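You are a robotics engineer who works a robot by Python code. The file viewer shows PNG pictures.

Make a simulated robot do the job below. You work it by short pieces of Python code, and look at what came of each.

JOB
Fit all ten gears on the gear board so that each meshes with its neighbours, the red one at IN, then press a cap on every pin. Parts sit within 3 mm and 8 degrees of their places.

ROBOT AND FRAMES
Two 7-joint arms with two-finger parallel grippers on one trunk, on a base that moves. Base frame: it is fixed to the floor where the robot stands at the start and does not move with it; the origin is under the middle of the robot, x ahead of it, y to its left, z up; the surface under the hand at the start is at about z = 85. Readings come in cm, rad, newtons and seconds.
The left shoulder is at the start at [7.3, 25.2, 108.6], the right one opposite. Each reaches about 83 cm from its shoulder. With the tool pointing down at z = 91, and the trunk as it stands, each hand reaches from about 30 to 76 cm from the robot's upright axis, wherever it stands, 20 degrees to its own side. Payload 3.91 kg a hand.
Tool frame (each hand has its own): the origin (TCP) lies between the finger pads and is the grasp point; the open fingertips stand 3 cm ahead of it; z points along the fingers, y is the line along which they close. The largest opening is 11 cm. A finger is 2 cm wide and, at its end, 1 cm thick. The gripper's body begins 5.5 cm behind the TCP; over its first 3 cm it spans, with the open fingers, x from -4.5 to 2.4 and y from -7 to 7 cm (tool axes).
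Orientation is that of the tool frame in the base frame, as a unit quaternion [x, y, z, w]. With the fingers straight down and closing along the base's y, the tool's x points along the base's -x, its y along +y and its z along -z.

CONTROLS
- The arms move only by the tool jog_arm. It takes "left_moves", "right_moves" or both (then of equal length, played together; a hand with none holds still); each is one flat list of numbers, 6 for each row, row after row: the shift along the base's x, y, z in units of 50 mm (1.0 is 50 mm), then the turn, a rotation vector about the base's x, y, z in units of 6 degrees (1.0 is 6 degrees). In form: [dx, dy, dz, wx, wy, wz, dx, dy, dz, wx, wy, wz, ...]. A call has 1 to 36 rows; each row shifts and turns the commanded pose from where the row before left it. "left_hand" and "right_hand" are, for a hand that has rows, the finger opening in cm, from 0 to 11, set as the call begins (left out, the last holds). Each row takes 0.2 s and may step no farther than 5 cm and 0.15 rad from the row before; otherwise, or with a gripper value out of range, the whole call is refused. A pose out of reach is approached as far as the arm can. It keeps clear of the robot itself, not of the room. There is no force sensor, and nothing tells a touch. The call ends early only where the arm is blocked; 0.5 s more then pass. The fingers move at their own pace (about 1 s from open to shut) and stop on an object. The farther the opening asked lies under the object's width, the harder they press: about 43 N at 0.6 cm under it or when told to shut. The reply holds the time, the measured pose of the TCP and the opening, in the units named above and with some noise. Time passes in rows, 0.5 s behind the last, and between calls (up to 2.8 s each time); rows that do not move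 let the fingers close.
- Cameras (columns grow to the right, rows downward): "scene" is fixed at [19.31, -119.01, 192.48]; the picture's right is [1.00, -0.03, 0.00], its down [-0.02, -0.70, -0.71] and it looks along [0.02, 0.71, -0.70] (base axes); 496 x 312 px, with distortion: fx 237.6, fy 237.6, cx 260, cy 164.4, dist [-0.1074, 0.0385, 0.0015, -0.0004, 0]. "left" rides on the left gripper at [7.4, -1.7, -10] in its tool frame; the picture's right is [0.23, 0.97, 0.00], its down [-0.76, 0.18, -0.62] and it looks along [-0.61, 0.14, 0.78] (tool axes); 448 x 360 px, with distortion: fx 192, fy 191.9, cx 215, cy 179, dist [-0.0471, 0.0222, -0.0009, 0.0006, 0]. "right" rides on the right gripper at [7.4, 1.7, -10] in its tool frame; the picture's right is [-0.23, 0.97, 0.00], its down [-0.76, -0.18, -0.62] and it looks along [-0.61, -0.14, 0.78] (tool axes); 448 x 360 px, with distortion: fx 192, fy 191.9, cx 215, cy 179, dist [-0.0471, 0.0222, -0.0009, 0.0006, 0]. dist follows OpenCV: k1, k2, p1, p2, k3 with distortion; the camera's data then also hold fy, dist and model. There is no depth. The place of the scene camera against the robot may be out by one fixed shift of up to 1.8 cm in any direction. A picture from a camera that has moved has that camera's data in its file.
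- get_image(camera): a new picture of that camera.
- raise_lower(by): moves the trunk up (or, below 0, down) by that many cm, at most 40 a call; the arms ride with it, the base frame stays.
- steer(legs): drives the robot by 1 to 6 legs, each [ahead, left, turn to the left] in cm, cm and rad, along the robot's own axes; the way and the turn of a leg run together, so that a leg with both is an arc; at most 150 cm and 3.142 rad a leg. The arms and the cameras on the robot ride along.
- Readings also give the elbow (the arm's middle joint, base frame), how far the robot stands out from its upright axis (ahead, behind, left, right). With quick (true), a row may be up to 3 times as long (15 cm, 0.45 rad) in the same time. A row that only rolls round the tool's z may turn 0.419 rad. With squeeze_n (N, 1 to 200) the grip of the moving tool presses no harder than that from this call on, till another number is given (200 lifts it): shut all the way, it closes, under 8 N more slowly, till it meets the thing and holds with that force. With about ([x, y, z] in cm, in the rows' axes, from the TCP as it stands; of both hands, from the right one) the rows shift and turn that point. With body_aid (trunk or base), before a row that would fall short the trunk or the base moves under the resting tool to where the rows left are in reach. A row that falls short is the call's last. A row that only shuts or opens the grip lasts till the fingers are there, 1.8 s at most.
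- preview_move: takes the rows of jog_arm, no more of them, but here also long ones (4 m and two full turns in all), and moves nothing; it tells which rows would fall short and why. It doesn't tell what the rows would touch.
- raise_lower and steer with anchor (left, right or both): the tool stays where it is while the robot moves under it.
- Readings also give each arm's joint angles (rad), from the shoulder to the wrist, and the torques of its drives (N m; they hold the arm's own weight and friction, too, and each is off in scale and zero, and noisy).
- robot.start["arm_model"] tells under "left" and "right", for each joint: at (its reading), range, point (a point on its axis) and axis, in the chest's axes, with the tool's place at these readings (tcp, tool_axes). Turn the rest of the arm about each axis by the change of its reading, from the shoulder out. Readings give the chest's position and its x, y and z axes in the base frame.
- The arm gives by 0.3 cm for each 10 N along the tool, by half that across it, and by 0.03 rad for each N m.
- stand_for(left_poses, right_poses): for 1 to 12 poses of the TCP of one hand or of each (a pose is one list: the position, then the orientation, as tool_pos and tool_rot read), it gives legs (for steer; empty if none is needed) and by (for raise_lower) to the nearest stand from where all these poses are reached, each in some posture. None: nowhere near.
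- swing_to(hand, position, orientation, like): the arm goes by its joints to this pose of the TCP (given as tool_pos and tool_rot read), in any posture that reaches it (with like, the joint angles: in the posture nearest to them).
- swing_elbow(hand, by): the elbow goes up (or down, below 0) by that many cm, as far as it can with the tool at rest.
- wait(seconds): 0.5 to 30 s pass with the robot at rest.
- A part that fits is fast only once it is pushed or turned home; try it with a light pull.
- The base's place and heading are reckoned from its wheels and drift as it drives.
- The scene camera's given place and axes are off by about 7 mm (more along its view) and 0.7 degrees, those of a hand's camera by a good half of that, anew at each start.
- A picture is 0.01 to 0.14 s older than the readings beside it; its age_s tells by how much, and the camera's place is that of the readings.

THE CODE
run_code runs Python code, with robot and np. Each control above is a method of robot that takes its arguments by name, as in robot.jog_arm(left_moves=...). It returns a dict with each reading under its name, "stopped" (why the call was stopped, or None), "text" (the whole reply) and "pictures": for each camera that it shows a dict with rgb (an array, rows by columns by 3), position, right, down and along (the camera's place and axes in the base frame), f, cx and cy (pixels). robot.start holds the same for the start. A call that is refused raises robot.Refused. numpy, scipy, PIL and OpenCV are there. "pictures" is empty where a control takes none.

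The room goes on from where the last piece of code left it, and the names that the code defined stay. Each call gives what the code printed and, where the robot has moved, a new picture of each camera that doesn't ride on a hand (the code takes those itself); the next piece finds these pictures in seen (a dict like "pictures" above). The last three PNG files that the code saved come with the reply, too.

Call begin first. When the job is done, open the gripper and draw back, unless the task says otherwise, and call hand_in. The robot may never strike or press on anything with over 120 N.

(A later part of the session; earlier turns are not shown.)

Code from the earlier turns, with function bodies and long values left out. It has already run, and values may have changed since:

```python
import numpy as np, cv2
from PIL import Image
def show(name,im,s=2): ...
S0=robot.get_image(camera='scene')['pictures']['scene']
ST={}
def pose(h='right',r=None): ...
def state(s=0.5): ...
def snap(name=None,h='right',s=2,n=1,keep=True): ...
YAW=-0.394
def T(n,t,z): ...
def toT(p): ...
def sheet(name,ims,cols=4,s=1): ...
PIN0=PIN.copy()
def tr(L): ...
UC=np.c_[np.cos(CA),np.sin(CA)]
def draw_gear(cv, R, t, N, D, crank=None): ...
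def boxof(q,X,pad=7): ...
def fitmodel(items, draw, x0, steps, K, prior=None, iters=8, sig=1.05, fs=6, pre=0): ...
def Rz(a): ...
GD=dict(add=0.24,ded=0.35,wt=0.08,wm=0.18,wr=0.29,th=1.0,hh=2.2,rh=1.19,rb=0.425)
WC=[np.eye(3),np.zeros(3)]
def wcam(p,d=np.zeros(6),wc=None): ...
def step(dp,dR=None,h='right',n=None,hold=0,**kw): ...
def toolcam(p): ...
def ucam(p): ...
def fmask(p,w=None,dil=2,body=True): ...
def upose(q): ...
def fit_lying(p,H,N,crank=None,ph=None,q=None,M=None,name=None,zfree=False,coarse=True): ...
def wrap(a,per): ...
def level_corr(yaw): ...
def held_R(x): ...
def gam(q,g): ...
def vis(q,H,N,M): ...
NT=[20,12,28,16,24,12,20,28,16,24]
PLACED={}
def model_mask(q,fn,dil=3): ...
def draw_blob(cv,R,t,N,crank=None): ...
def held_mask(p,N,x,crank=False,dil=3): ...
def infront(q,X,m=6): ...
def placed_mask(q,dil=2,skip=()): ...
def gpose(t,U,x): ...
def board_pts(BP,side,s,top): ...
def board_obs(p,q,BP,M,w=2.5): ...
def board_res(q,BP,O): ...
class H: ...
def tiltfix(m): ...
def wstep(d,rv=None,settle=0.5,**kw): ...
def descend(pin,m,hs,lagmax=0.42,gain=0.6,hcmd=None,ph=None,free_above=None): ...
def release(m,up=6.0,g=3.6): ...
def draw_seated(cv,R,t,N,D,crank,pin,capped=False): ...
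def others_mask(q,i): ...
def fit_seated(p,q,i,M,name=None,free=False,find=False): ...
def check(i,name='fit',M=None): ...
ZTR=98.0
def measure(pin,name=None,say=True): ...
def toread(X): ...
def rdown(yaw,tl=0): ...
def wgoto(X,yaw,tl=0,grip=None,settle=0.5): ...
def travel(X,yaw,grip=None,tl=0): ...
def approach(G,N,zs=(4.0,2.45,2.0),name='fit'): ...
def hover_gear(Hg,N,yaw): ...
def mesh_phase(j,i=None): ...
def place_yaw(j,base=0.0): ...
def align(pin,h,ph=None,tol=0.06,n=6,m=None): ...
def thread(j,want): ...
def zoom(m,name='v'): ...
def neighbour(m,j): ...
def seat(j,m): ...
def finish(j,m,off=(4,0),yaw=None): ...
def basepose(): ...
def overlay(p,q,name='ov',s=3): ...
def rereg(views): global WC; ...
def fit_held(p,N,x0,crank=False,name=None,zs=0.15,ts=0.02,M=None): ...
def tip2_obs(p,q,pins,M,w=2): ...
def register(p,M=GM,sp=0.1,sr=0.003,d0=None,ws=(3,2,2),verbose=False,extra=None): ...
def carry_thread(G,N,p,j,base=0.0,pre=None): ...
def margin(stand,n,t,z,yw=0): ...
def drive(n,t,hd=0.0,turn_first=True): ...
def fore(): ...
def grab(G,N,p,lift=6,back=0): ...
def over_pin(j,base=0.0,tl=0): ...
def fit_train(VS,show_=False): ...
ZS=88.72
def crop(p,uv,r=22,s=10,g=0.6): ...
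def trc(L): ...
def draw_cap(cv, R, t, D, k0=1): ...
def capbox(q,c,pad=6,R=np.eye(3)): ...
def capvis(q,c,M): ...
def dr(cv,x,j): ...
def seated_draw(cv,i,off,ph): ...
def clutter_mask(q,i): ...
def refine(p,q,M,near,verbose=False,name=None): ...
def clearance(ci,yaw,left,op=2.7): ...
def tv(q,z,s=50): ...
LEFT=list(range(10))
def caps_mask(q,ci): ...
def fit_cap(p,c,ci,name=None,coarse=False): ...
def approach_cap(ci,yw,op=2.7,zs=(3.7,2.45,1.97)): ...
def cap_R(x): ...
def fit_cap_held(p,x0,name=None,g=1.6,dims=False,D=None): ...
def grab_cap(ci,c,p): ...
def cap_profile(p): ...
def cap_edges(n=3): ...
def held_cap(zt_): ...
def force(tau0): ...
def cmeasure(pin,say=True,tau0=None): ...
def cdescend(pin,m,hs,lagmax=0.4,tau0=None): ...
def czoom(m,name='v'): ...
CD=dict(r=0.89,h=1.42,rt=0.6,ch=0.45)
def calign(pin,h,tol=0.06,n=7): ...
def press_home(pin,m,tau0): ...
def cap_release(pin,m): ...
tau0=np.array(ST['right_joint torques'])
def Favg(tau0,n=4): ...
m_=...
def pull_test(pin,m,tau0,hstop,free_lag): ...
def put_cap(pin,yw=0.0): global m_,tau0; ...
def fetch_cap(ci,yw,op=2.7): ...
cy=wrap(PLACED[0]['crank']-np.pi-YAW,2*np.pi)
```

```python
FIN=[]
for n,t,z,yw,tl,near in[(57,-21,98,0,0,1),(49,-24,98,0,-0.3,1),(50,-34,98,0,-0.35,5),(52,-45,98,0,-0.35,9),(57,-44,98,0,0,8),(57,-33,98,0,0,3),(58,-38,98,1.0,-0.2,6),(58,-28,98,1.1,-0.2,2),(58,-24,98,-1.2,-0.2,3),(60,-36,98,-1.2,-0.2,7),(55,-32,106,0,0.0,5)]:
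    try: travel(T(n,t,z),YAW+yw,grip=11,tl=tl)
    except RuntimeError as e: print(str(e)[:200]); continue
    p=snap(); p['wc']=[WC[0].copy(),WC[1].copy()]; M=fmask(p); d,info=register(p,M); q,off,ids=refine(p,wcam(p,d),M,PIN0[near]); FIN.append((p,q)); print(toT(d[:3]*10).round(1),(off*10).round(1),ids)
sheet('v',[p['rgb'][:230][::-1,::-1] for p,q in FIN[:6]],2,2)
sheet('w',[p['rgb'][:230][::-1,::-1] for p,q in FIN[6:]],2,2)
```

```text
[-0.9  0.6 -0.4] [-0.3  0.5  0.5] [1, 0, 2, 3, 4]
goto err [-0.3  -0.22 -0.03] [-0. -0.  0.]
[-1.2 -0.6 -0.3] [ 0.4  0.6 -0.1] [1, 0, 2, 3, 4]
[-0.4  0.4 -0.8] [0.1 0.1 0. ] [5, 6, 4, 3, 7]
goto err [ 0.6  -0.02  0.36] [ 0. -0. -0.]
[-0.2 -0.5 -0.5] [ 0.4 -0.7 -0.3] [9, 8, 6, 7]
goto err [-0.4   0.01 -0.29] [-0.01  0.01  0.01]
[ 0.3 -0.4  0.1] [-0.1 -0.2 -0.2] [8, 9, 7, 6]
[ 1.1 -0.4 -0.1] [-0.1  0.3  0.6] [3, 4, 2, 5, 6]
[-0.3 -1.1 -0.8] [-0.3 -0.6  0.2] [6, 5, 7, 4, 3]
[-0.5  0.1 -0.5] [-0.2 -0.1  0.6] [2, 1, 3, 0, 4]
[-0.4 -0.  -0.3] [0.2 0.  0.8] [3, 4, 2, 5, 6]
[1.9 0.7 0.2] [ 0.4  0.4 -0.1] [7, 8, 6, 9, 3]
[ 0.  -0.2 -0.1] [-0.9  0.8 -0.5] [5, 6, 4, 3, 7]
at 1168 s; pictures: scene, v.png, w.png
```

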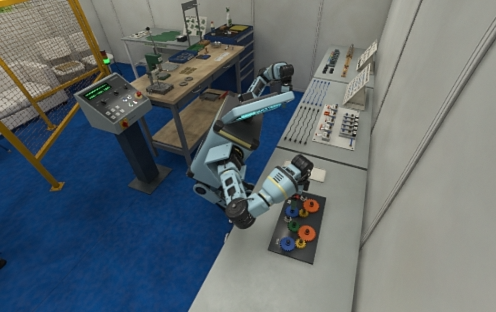

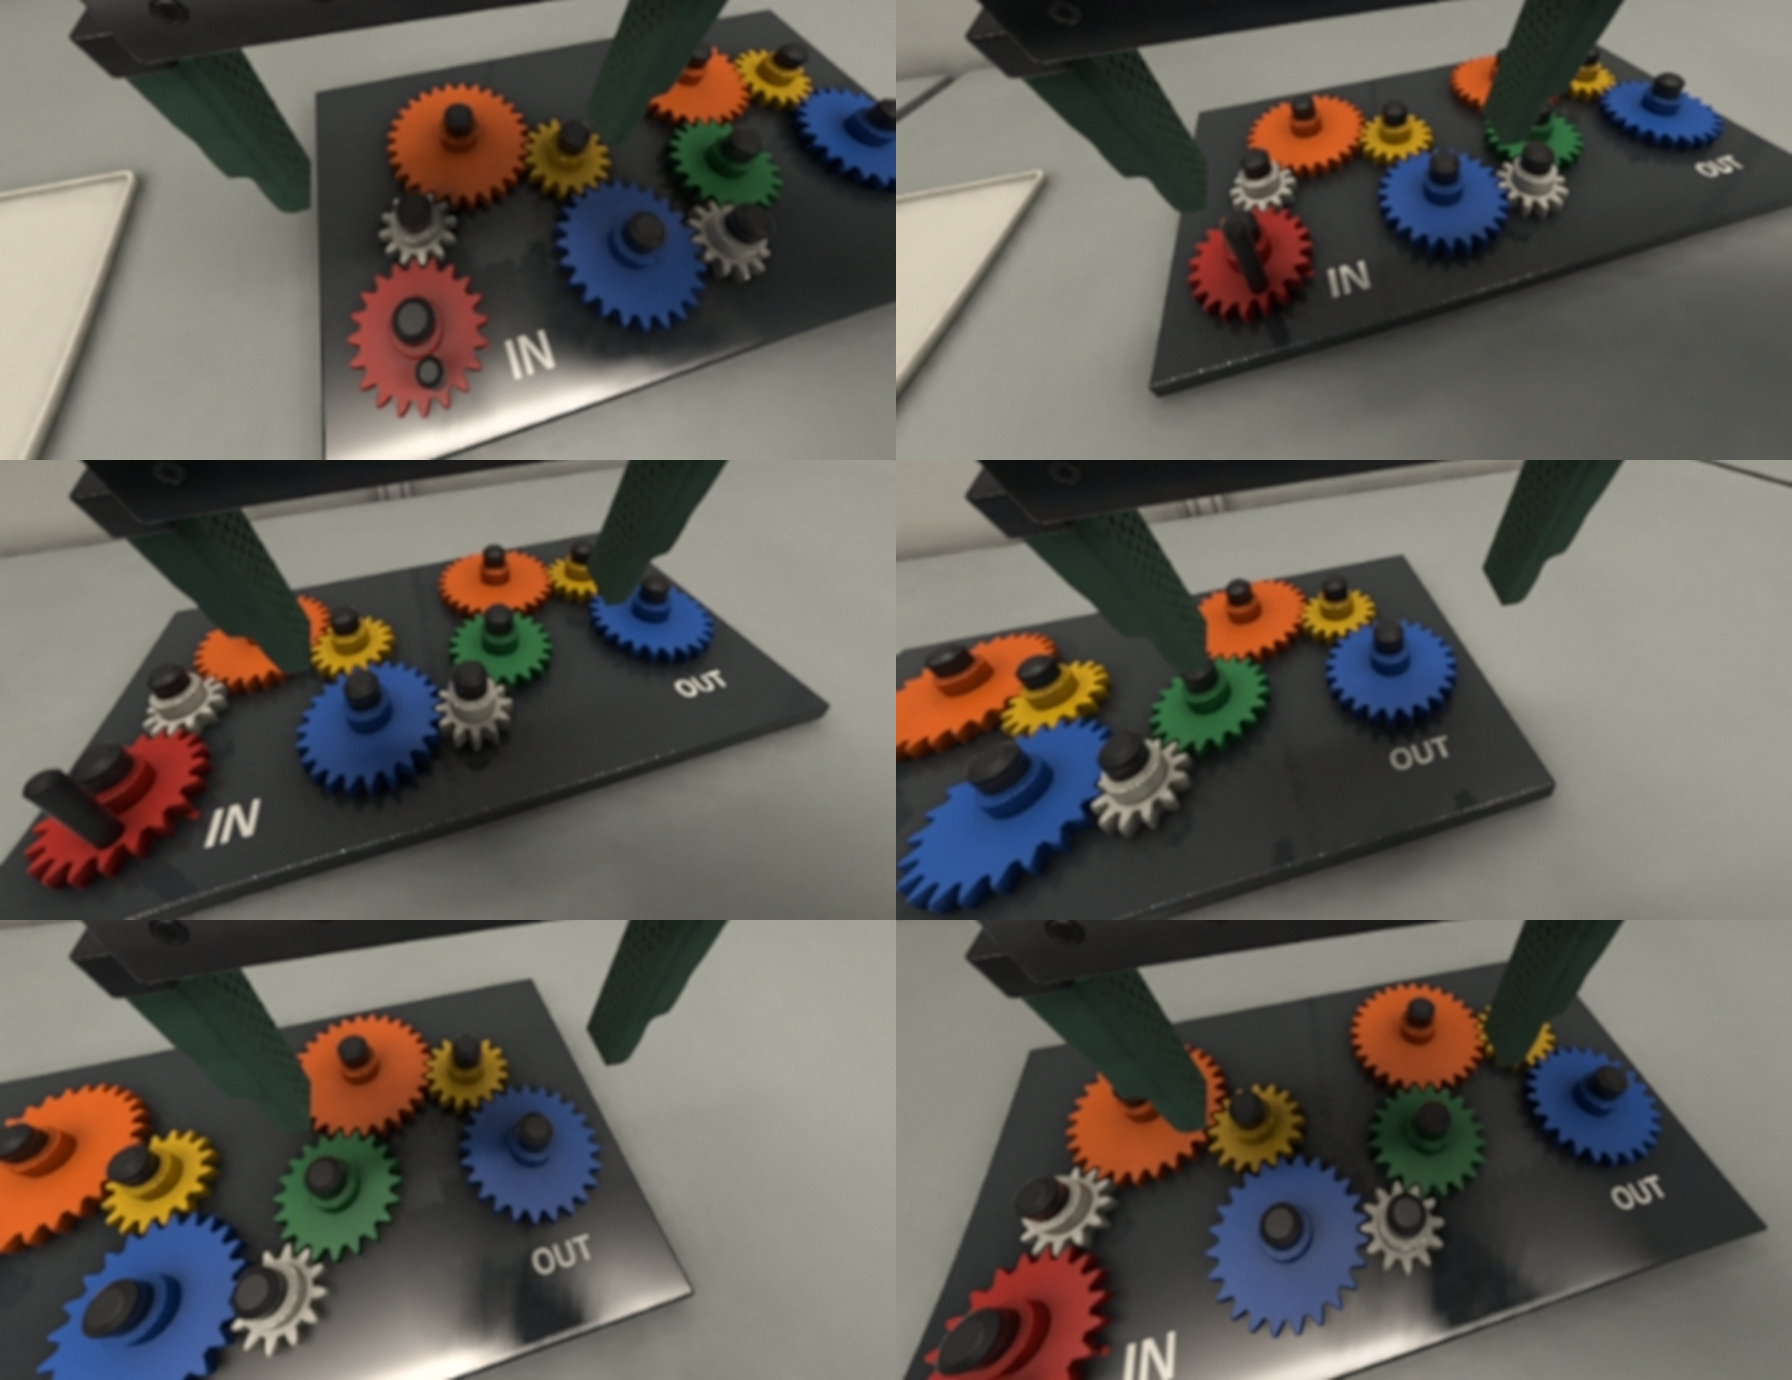

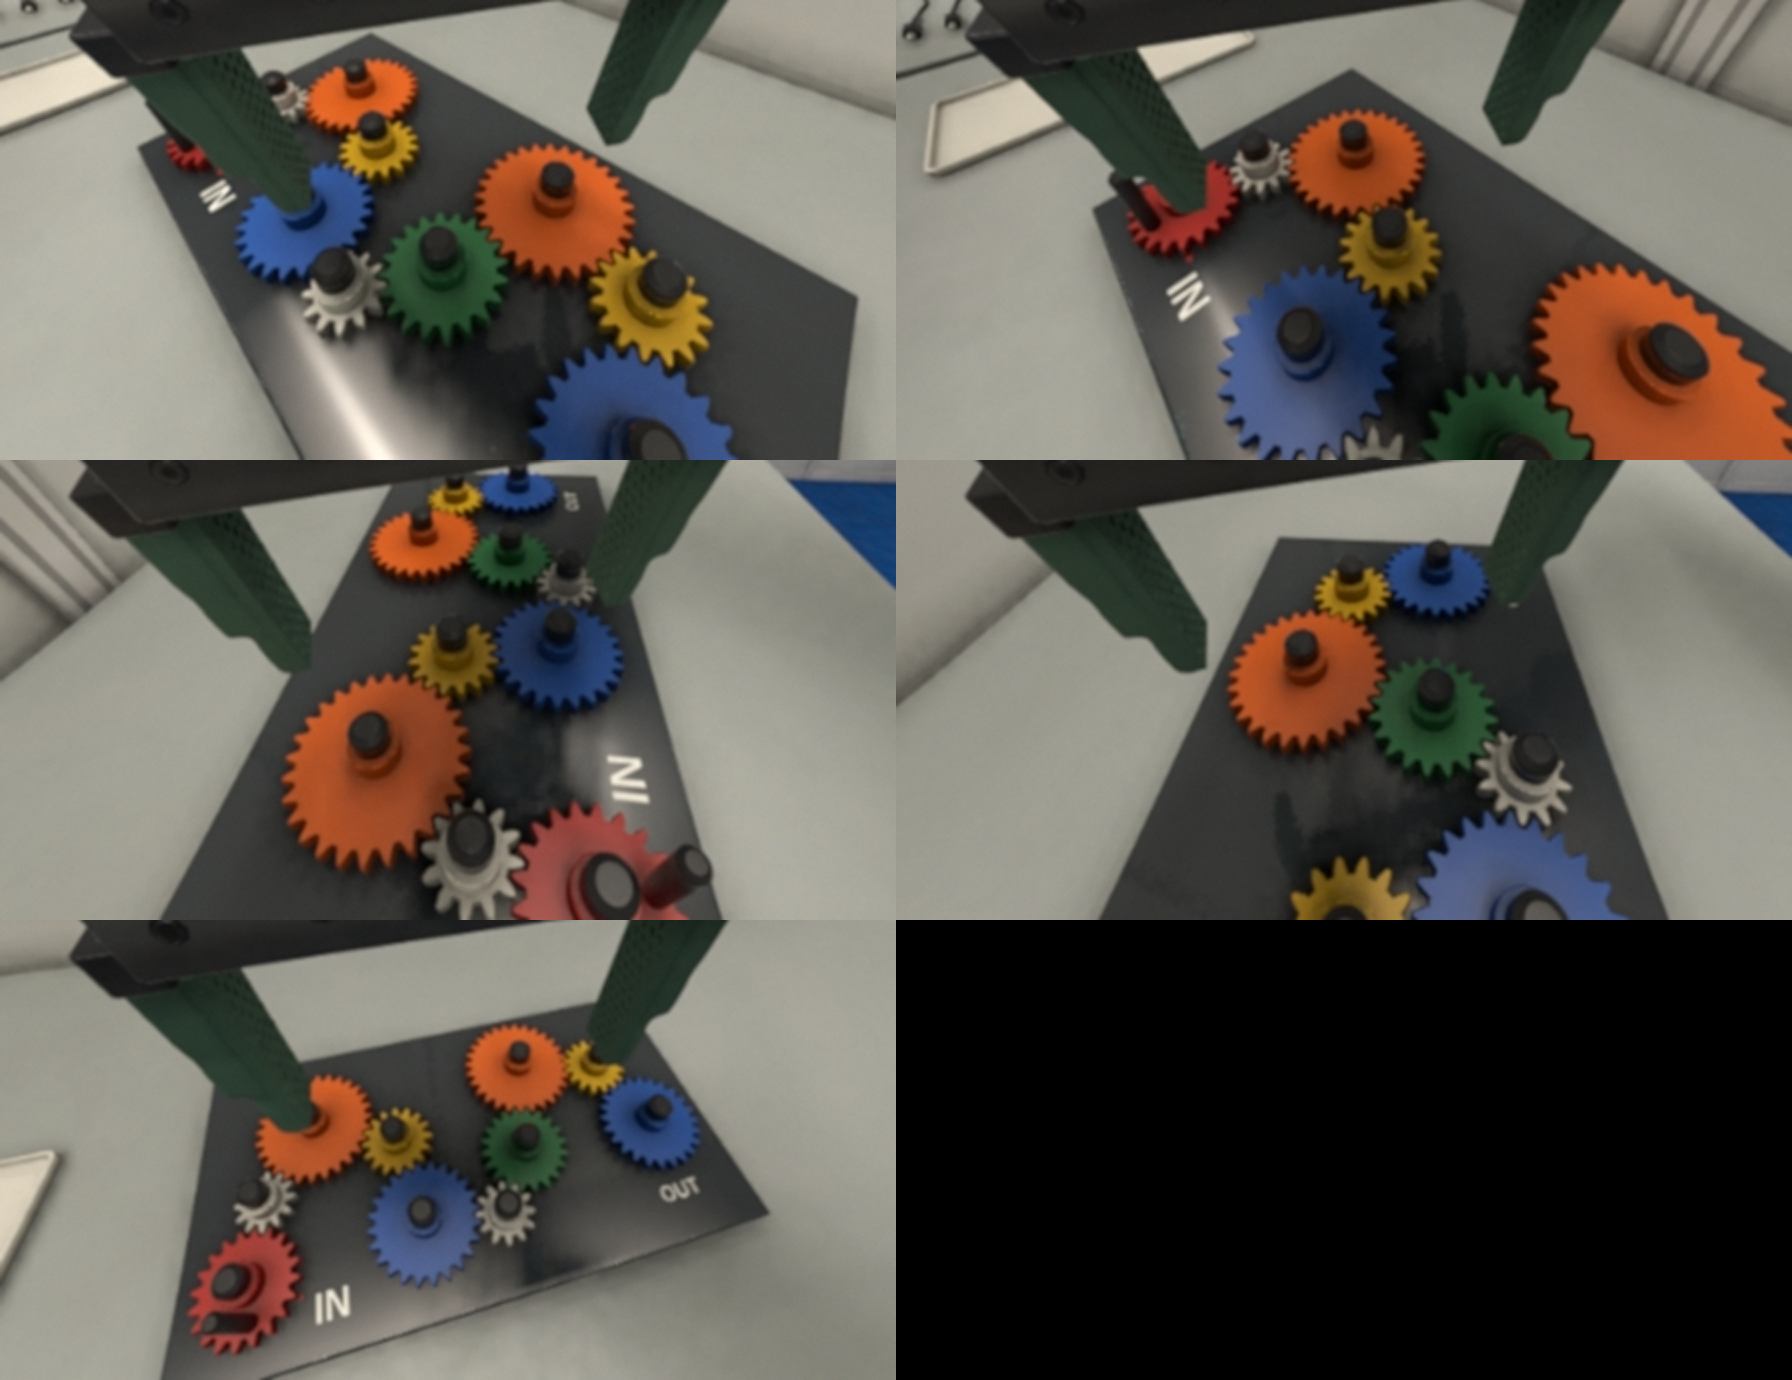

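```python
for i in range(10):
    g=PLACED[i]; N=NT[i]; c=np.r_[PIN0[i],ZS]; items=[]
    for p,q in FIN:
        M=fmask(p)
        if infront(q,c) and vis(q,c,N,M)>0.7 and capvis(q,c+[0,0,1.5],M): items.append((gam(q,1.3),boxof(q,np.r_[np.c_[UC*(0.15*N+.35),np.full(48,-2.2)],np.c_[UC*(0.15*N+.35),np.full(48,-1.0)],np.c_[UC,np.full(48,1.6)]]+c,5),M|clutter_mask(q,i)))
    def dr(cv,x,j):
        draw_gear(cv,Rz(x[3]),x[:3],N,GD); draw_cap(cv,np.eye(3),x[4:7],CD,5)
    x,info=fitmodel(items,dr,np.r_[c,g['ph'],PIN0[i],ZS+1.5],[.03,.03,.06,.01,.03,.03,.05],8,iters=8)
    g['ph']=x[3]
    print(i,N,len(items),'gear off mm',((x[:2]-PIN0[i])*10).round(1),'hub top %.2f'%x[2],'mesh err mm %.2f'%(wrap(g['ph']-mesh_phase(i),2*np.pi/N)*1.5*N if i else 0),'| cap off mm',((x[4:6]-PIN0[i])*10).round(1),'top above hub %.2f'%(x[6]-x[2]))
```

```text
0 20 2 gear off mm [-0.2  0. ] hub top 88.72 mesh err mm 0.00 | cap off mm [ 0.3 -0.2] top above hub 1.44
1 12 5 gear off mm [0.3 0. ] hub top 88.70 mesh err mm -0.22 | cap off mm [ 0.1 -0.3] top above hub 1.57
2 28 3 gear off mm [ 0.2 -0.1] hub top 88.73 mesh err mm 0.05 | cap off mm [-0.1 -0.5] top above hub 1.52
3 16 3 gear off mm [-0.  -0.2] hub top 88.71 mesh err mm 0.19 | cap off mm [-0.  -0.1] top above hub 1.52
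4 24 7 gear off mm [-0.1  0.2] hub top 88.75 mesh err mm 0.09 | cap off mm [0.1 0.1] top above hub 1.54
5 12 7 gear off mm [-0.2 -0.1] hub top 88.73 mesh err mm -0.04 | cap off mm [0.2 0.1] top above hub 1.58
6 20 5 gear off mm [-0.  -0.1] hub top 88.73 mesh err mm -0.02 | cap off mm [0.1 0.1] top above hub 1.61
7 28 4 gear off mm [-0.2  0.2] hub top 88.75 mesh err mm 0.16 | cap off mm [0.2 0.1] top above hub 1.50
8 16 2 gear off mm [-0.   0.6] hub top 88.78 mesh err mm 0.12 | cap off mm [ 0.8 -0.1] top above hub 1.42
9 24 2 gear off mm [-0.3  0.1] hub top 88.76 mesh err mm 0.36 | cap off mm [0.5 0. ] top above hub 1.52
at 1168 s; pictures: none, as the robot has not moved
```

```python
def retest(pin,yw=0.0):
    global m_,tau0
    H.N=1; H.x=np.array([0.0,-0.02,-1.9]); H.mask=np.zeros((360,448),np.uint8)
    travel(np.r_[PIN0[pin],ZS+2.2+3.3],YAW+yw,grip=3.0)
    m_=calign(pin,0.6,tol=0.08,n=4)
    hc=m_['h']
    for k in range(7):
        h=max(0.15,hc-0.25); wstep(np.r_[0.6*m_['e'],h-hc]); hc=h; m_=cmeasure(pin)
        if hc<=0.15 and np.linalg.norm(m_['e'])<0.05: break
    tau0=np.mean([state(0.5)['right_joint torques'] for i in range(3)],0)
    step([0,0,0],hold=4,grip=0); state(0.5); m_=cmeasure(pin,tau0=tau0); h0=m_['h']; print('grip',ST['right_grip_width']); up=0
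    for k in range(8):
        wstep([0,0,0.06]); up+=0.06; F=Favg(tau0,3)[0]; m_=cmeasure(pin,say=False); print('up %.2f F %.1f rise %.2f'%(up,F,m_['h']-h0))
        if m_['h']-h0>0.14 or F<-4.5 or (F<-3.5 and up>0.2): break
    fast=m_['h']-h0<0.09 and F<-3; print('pin',pin,'FAST' if fast else 'LOOSE')
    m_['hcmd']=h0+up; m_['hstop']=h0-0.07
    if not fast: raise RuntimeError('loose')
    wstep([0,0,-up-0.6]); wstep([0,0,0.5],settle=0)
    step([0,0,0],hold=4,grip=3.0); step([0,0,2.0],n=2); step([0,0,ZTR-pose()[0][2]],n=2); H.N=0; state(0.5)
retest(8); retest(9); retest(0,0.25)
```

```text
goto err [ 0.38  0.2  -0.36] [-0.  0. -0.]
goto err [0.13 0.02 0.3 ] [-0.   -0.01  0.  ]
err mm [0.06 2.48] above hub 1.97 tilt [2. 2.] | ref [ 0.4 -0.3 -0.8] 4 
err mm [ 0.23 -1.04] above hub 0.57 tilt [4. 2.] | ref [-0.4  0.2  0.3] 4 
err mm [ 0.27 -0.94] above hub 0.46 tilt [4. 1.] | ref [-0.2 -0.1 -0.1] 4 
err mm [-0.35 -0.55] above hub 0.48 tilt [4. 2.] | ref [-1.2  0.7  1.1] 4 
err mm [-0.66  0.48] above hub 0.27 tilt [3. 2.] | ref [-0.6  0.2  0.2] 4 
err mm [-0.28 -0.48] above hub 0.17 tilt [5. 2.] | ref [-0.1  0.1 -0. ] 4 
err mm [-0.29 -0.46] above hub 0.17 tilt [4. 2.] | ref [-0.2  0.1  0. ] 4 
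err mm [-0.3  -0.47] above hub 0.17 tilt [5. 2.] | ref [-0.2  0.1  0.1] 4 
err mm [0.4  0.89] above hub 0.18 tilt [4. 3.] | ref [-1.1  0.6  0.9] 4 
err mm [-0.28 -0.53] above hub 0.17 tilt [4. 2.] | ref [-0.6  0.2  0.4] 4 
err mm [-0.6   0.49] above hub 0.16 tilt [3. 1.] | ref [-0.9  0.3  0.6] 4 
err mm [-0.64 -0.  ] above hub 0.16 tilt [3. 7.] | ref [-0.1 -0.  -0. ] 4 F [ 0.  2. -1.]
grip 1.66
up 0.06 F -0.6 rise 0.00
up 0.12 F -4.6 rise -0.00
pin 8 FAST
goto err [ 0.15  0.05 -0.32] [0. 0. 0.]
err mm [-0.02 -1.58] above hub 2.02 tilt [ 3. -4.] | ref [-0.3 -0.2  0.1] 4 
err mm [-0.93 -0.67] above hub 0.72 tilt [ 3. -4.] | ref [-0.9 -0.1  0.4] 4 
err mm [-0.94 -0.61] above hub 0.72 tilt [ 3. -4.] | ref [-0.9 -0.1  0.5] 4 
err mm [-0.29  0.73] above hub 0.63 tilt [ 2. -2.] | ref [-0.5 -0.1  0.3] 4 
err mm [ 0.02 -0.21] above hub 0.41 tilt [ 3. -4.] | ref [-0.1 -0.3 -0. ] 4 
err mm [ 0.   -0.18] above hub 0.11 tilt [ 3. -3.] | ref [-0.9 -0.   0.6] 4 
err mm [ 0.02 -0.17] above hub 0.13 tilt [ 3. -3.] | ref [-0.9 -0.   0.4] 3 F [ 0.  0. -1.]
grip 1.72
up 0.06 F -2.2 rise -0.01
up 0.12 F -5.1 rise -0.01
pin 9 FAST
goto err [ 0.3  -0.08 -0.31] [ 0.01 -0.    0.  ]
err mm [-1.27  1.78] above hub 1.89 tilt [1. 0.] | ref [0.6 0.4 0.6] 5 
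err mm [-1.15  0.65] above hub 0.55 tilt [ 1. -0.] | ref [0.5 0.3 0.7] 4 
err mm [-0.67 -0.28] above hub 0.57 tilt [-0. -1.] | ref [ 0.4 -0.   1.5] 4 
err mm [-0.74 -0.28] above hub 0.36 tilt [-1. -1.] | ref [0.6 0.1 1.6] 4 
err mm [0.27 0.1 ] above hub 0.13 tilt [0. 0.] | ref [0.5 0.4 0.6] 4 
err mm [0.13 0.36] above hub 0.15 tilt [-1. -3.] | ref [0.6 0.5 0.5] 4 F [ 0. -2.  0.]
grip 1.67
up 0.06 F -3.3 rise 0.00
up 0.12 F -2.8 rise 0.00
up 0.18 F -6.3 rise 0.01
pin 0 FAST
at 1240 s; pictures: scene
```

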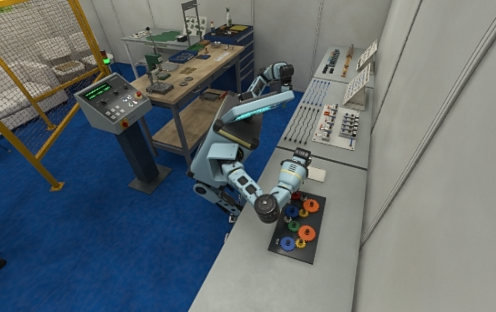

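```python
H.N=0; H.x=np.array([0.0,-0.02,-1.9])
for pin in(8,9):
    travel(np.r_[PIN0[pin],ZS+2.6+3.3],YAW,grip=3.0)
    for k in range(2): wstep([0,0,-0.25])
    tau0=np.mean([state(0.5)['right_joint torques'] for i in range(3)],0); h0=cmeasure(pin,say=False)['h']; o=[]
    for k in range(5):
        wstep([0,0,0.06]); F=Favg(tau0,3)[0]; o.append('up %.2f F %.1f rise %.2f'%(0.06*(k+1),F,cmeasure(pin,say=False)['h']-h0))
    print(pin,o)
```

```text
goto err [0.06 0.32 0.23] [0.01 0.   0.  ]
8 ['up 0.06 F 0.3 rise 0.11', 'up 0.12 F 0.3 rise 0.20', 'up 0.18 F 0.4 rise 0.31', 'up 0.24 F 0.6 rise 0.30', 'up 0.30 F 0.2 rise 0.40']
goto err [ 0.04 -0.18  0.28] [ 0.  0. -0.]
9 ['up 0.06 F 0.5 rise -0.00', 'up 0.12 F 0.2 rise 0.11', 'up 0.18 F 0.4 rise 0.25', 'up 0.24 F 0.2 rise 0.32', 'up 0.30 F 0.4 rise 0.32']
at 1279 s; pictures: scene
```

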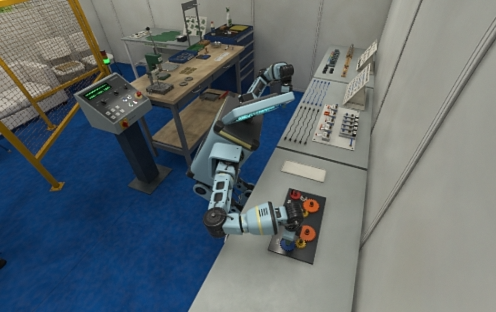

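```python
travel(T(54,-30,105),YAW,grip=11); p=snap(keep=False); show('v',p['rgb'][:230][::-1,::-1],3)
wgoto(T(44,-32,110),YAW)
drive(-8,-5,0.25)
s=robot.get_image(camera='scene')['pictures']['scene']
sheet('s',[S0['rgb'][30:290,220:400],s['rgb'][30:290,220:400]],2,4)
print(ST['text'])
```

```text
drive None (array([-7.78, -5.05]), np.float64(0.26249763814928273))
time: 1287.1
left_tool_pos: [28.05, 25.67, 114.96]
left_tool_rot: [0.073, 0.997, -0.002, 0.0]
left_grip_width: 11.01
left_joint angles: [2.897, 1.19, -1.604, 2.121, 2.234, -1.988, 1.065]
left_joint torques: [8.56, -7.17, 3.9, -4.71, 0.05, 0.17, 0.28]
left_elbow: [16.28, 50.3, 119.7]
right_tool_pos: [16.63, -40.94, 110.05]
right_tool_rot: [0.198, 0.98, -0.002, -0.001]
right_grip_width: 11.0
right_joint angles: [2.693, 1.384, -1.449, 2.271, 2.15, -2.014, 1.288]
right_joint torques: [8.03, -6.24, 4.53, -1.77, -0.1, 0.06, -0.1]
right_elbow: [-2.27, -60.26, 114.4]
trunk travel left (down, up): [-35.5, 15.9]
robot x, y, heading: [-9.27, -1.83, -0.136]
stands out: [38.8, 30.5, 61.8, 64.2]
chest position: [-3.59, -2.36, 110.07]
chest axes: [[0.8542, -0.1185, -0.5062], [0.1374, 0.9905, 0.0], [0.5014, -0.0696, 0.8624]]
at 1287 s; pictures: scene, v.png, s.png
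```

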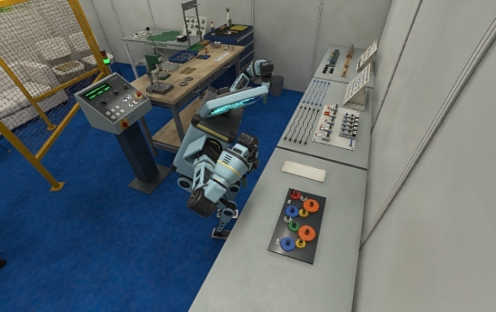

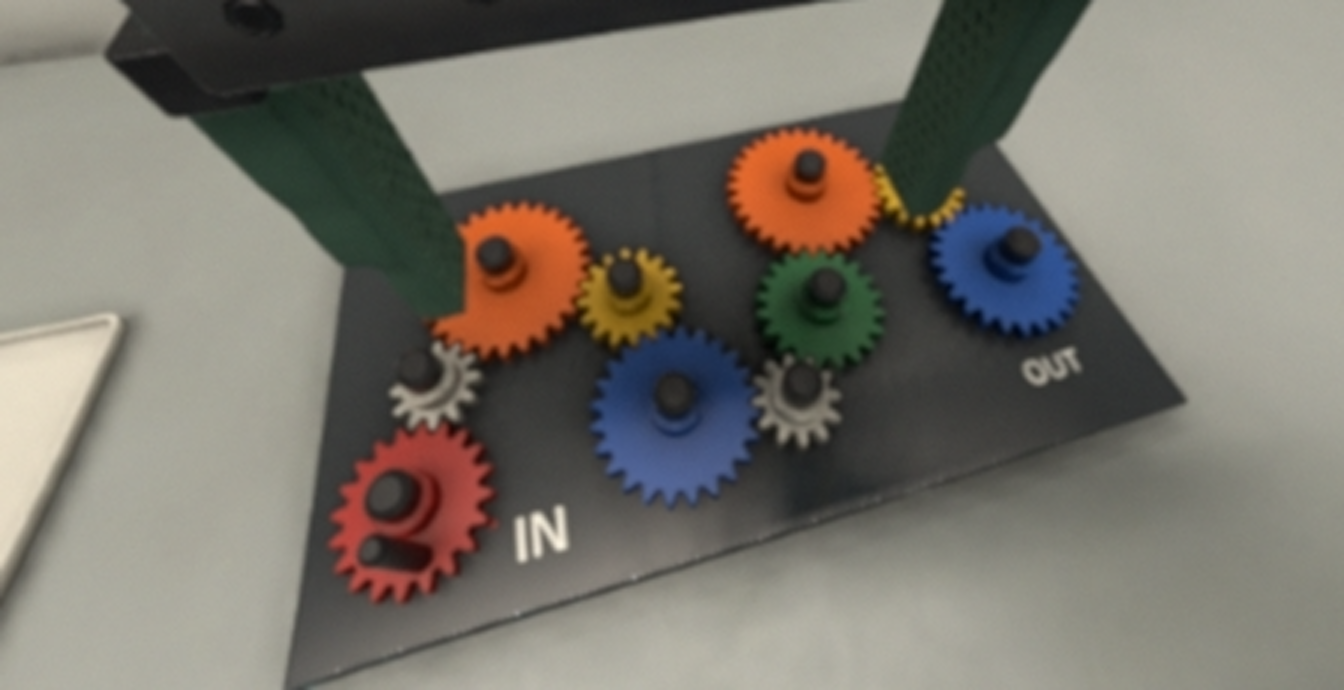

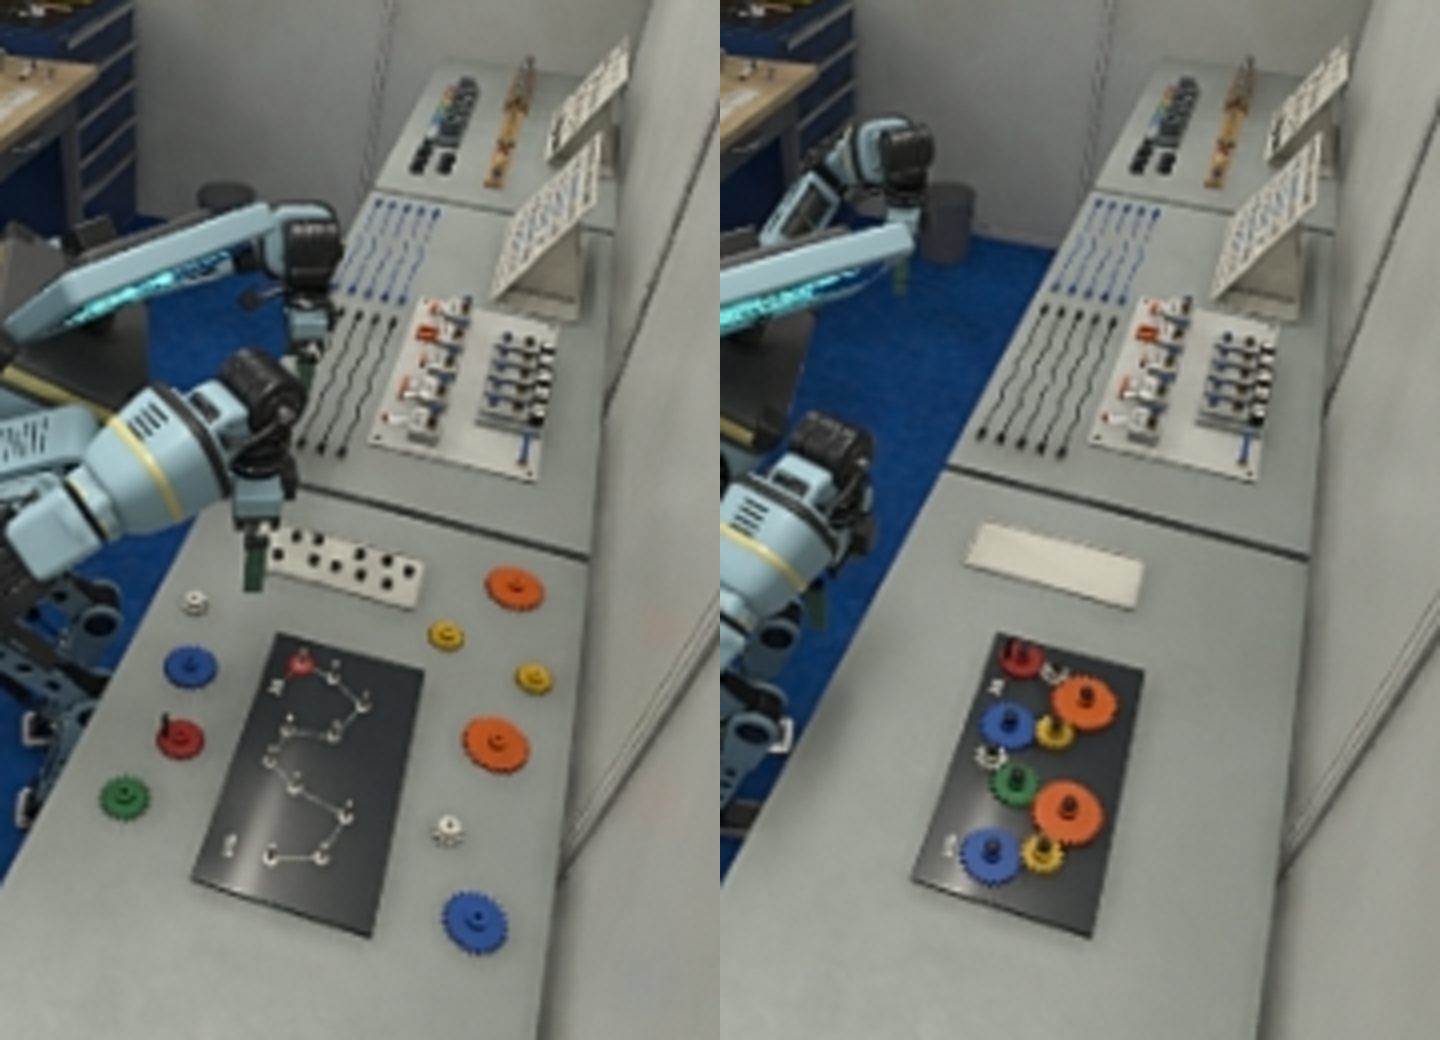

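Request:
hand_in()

```text
Handed in.
```

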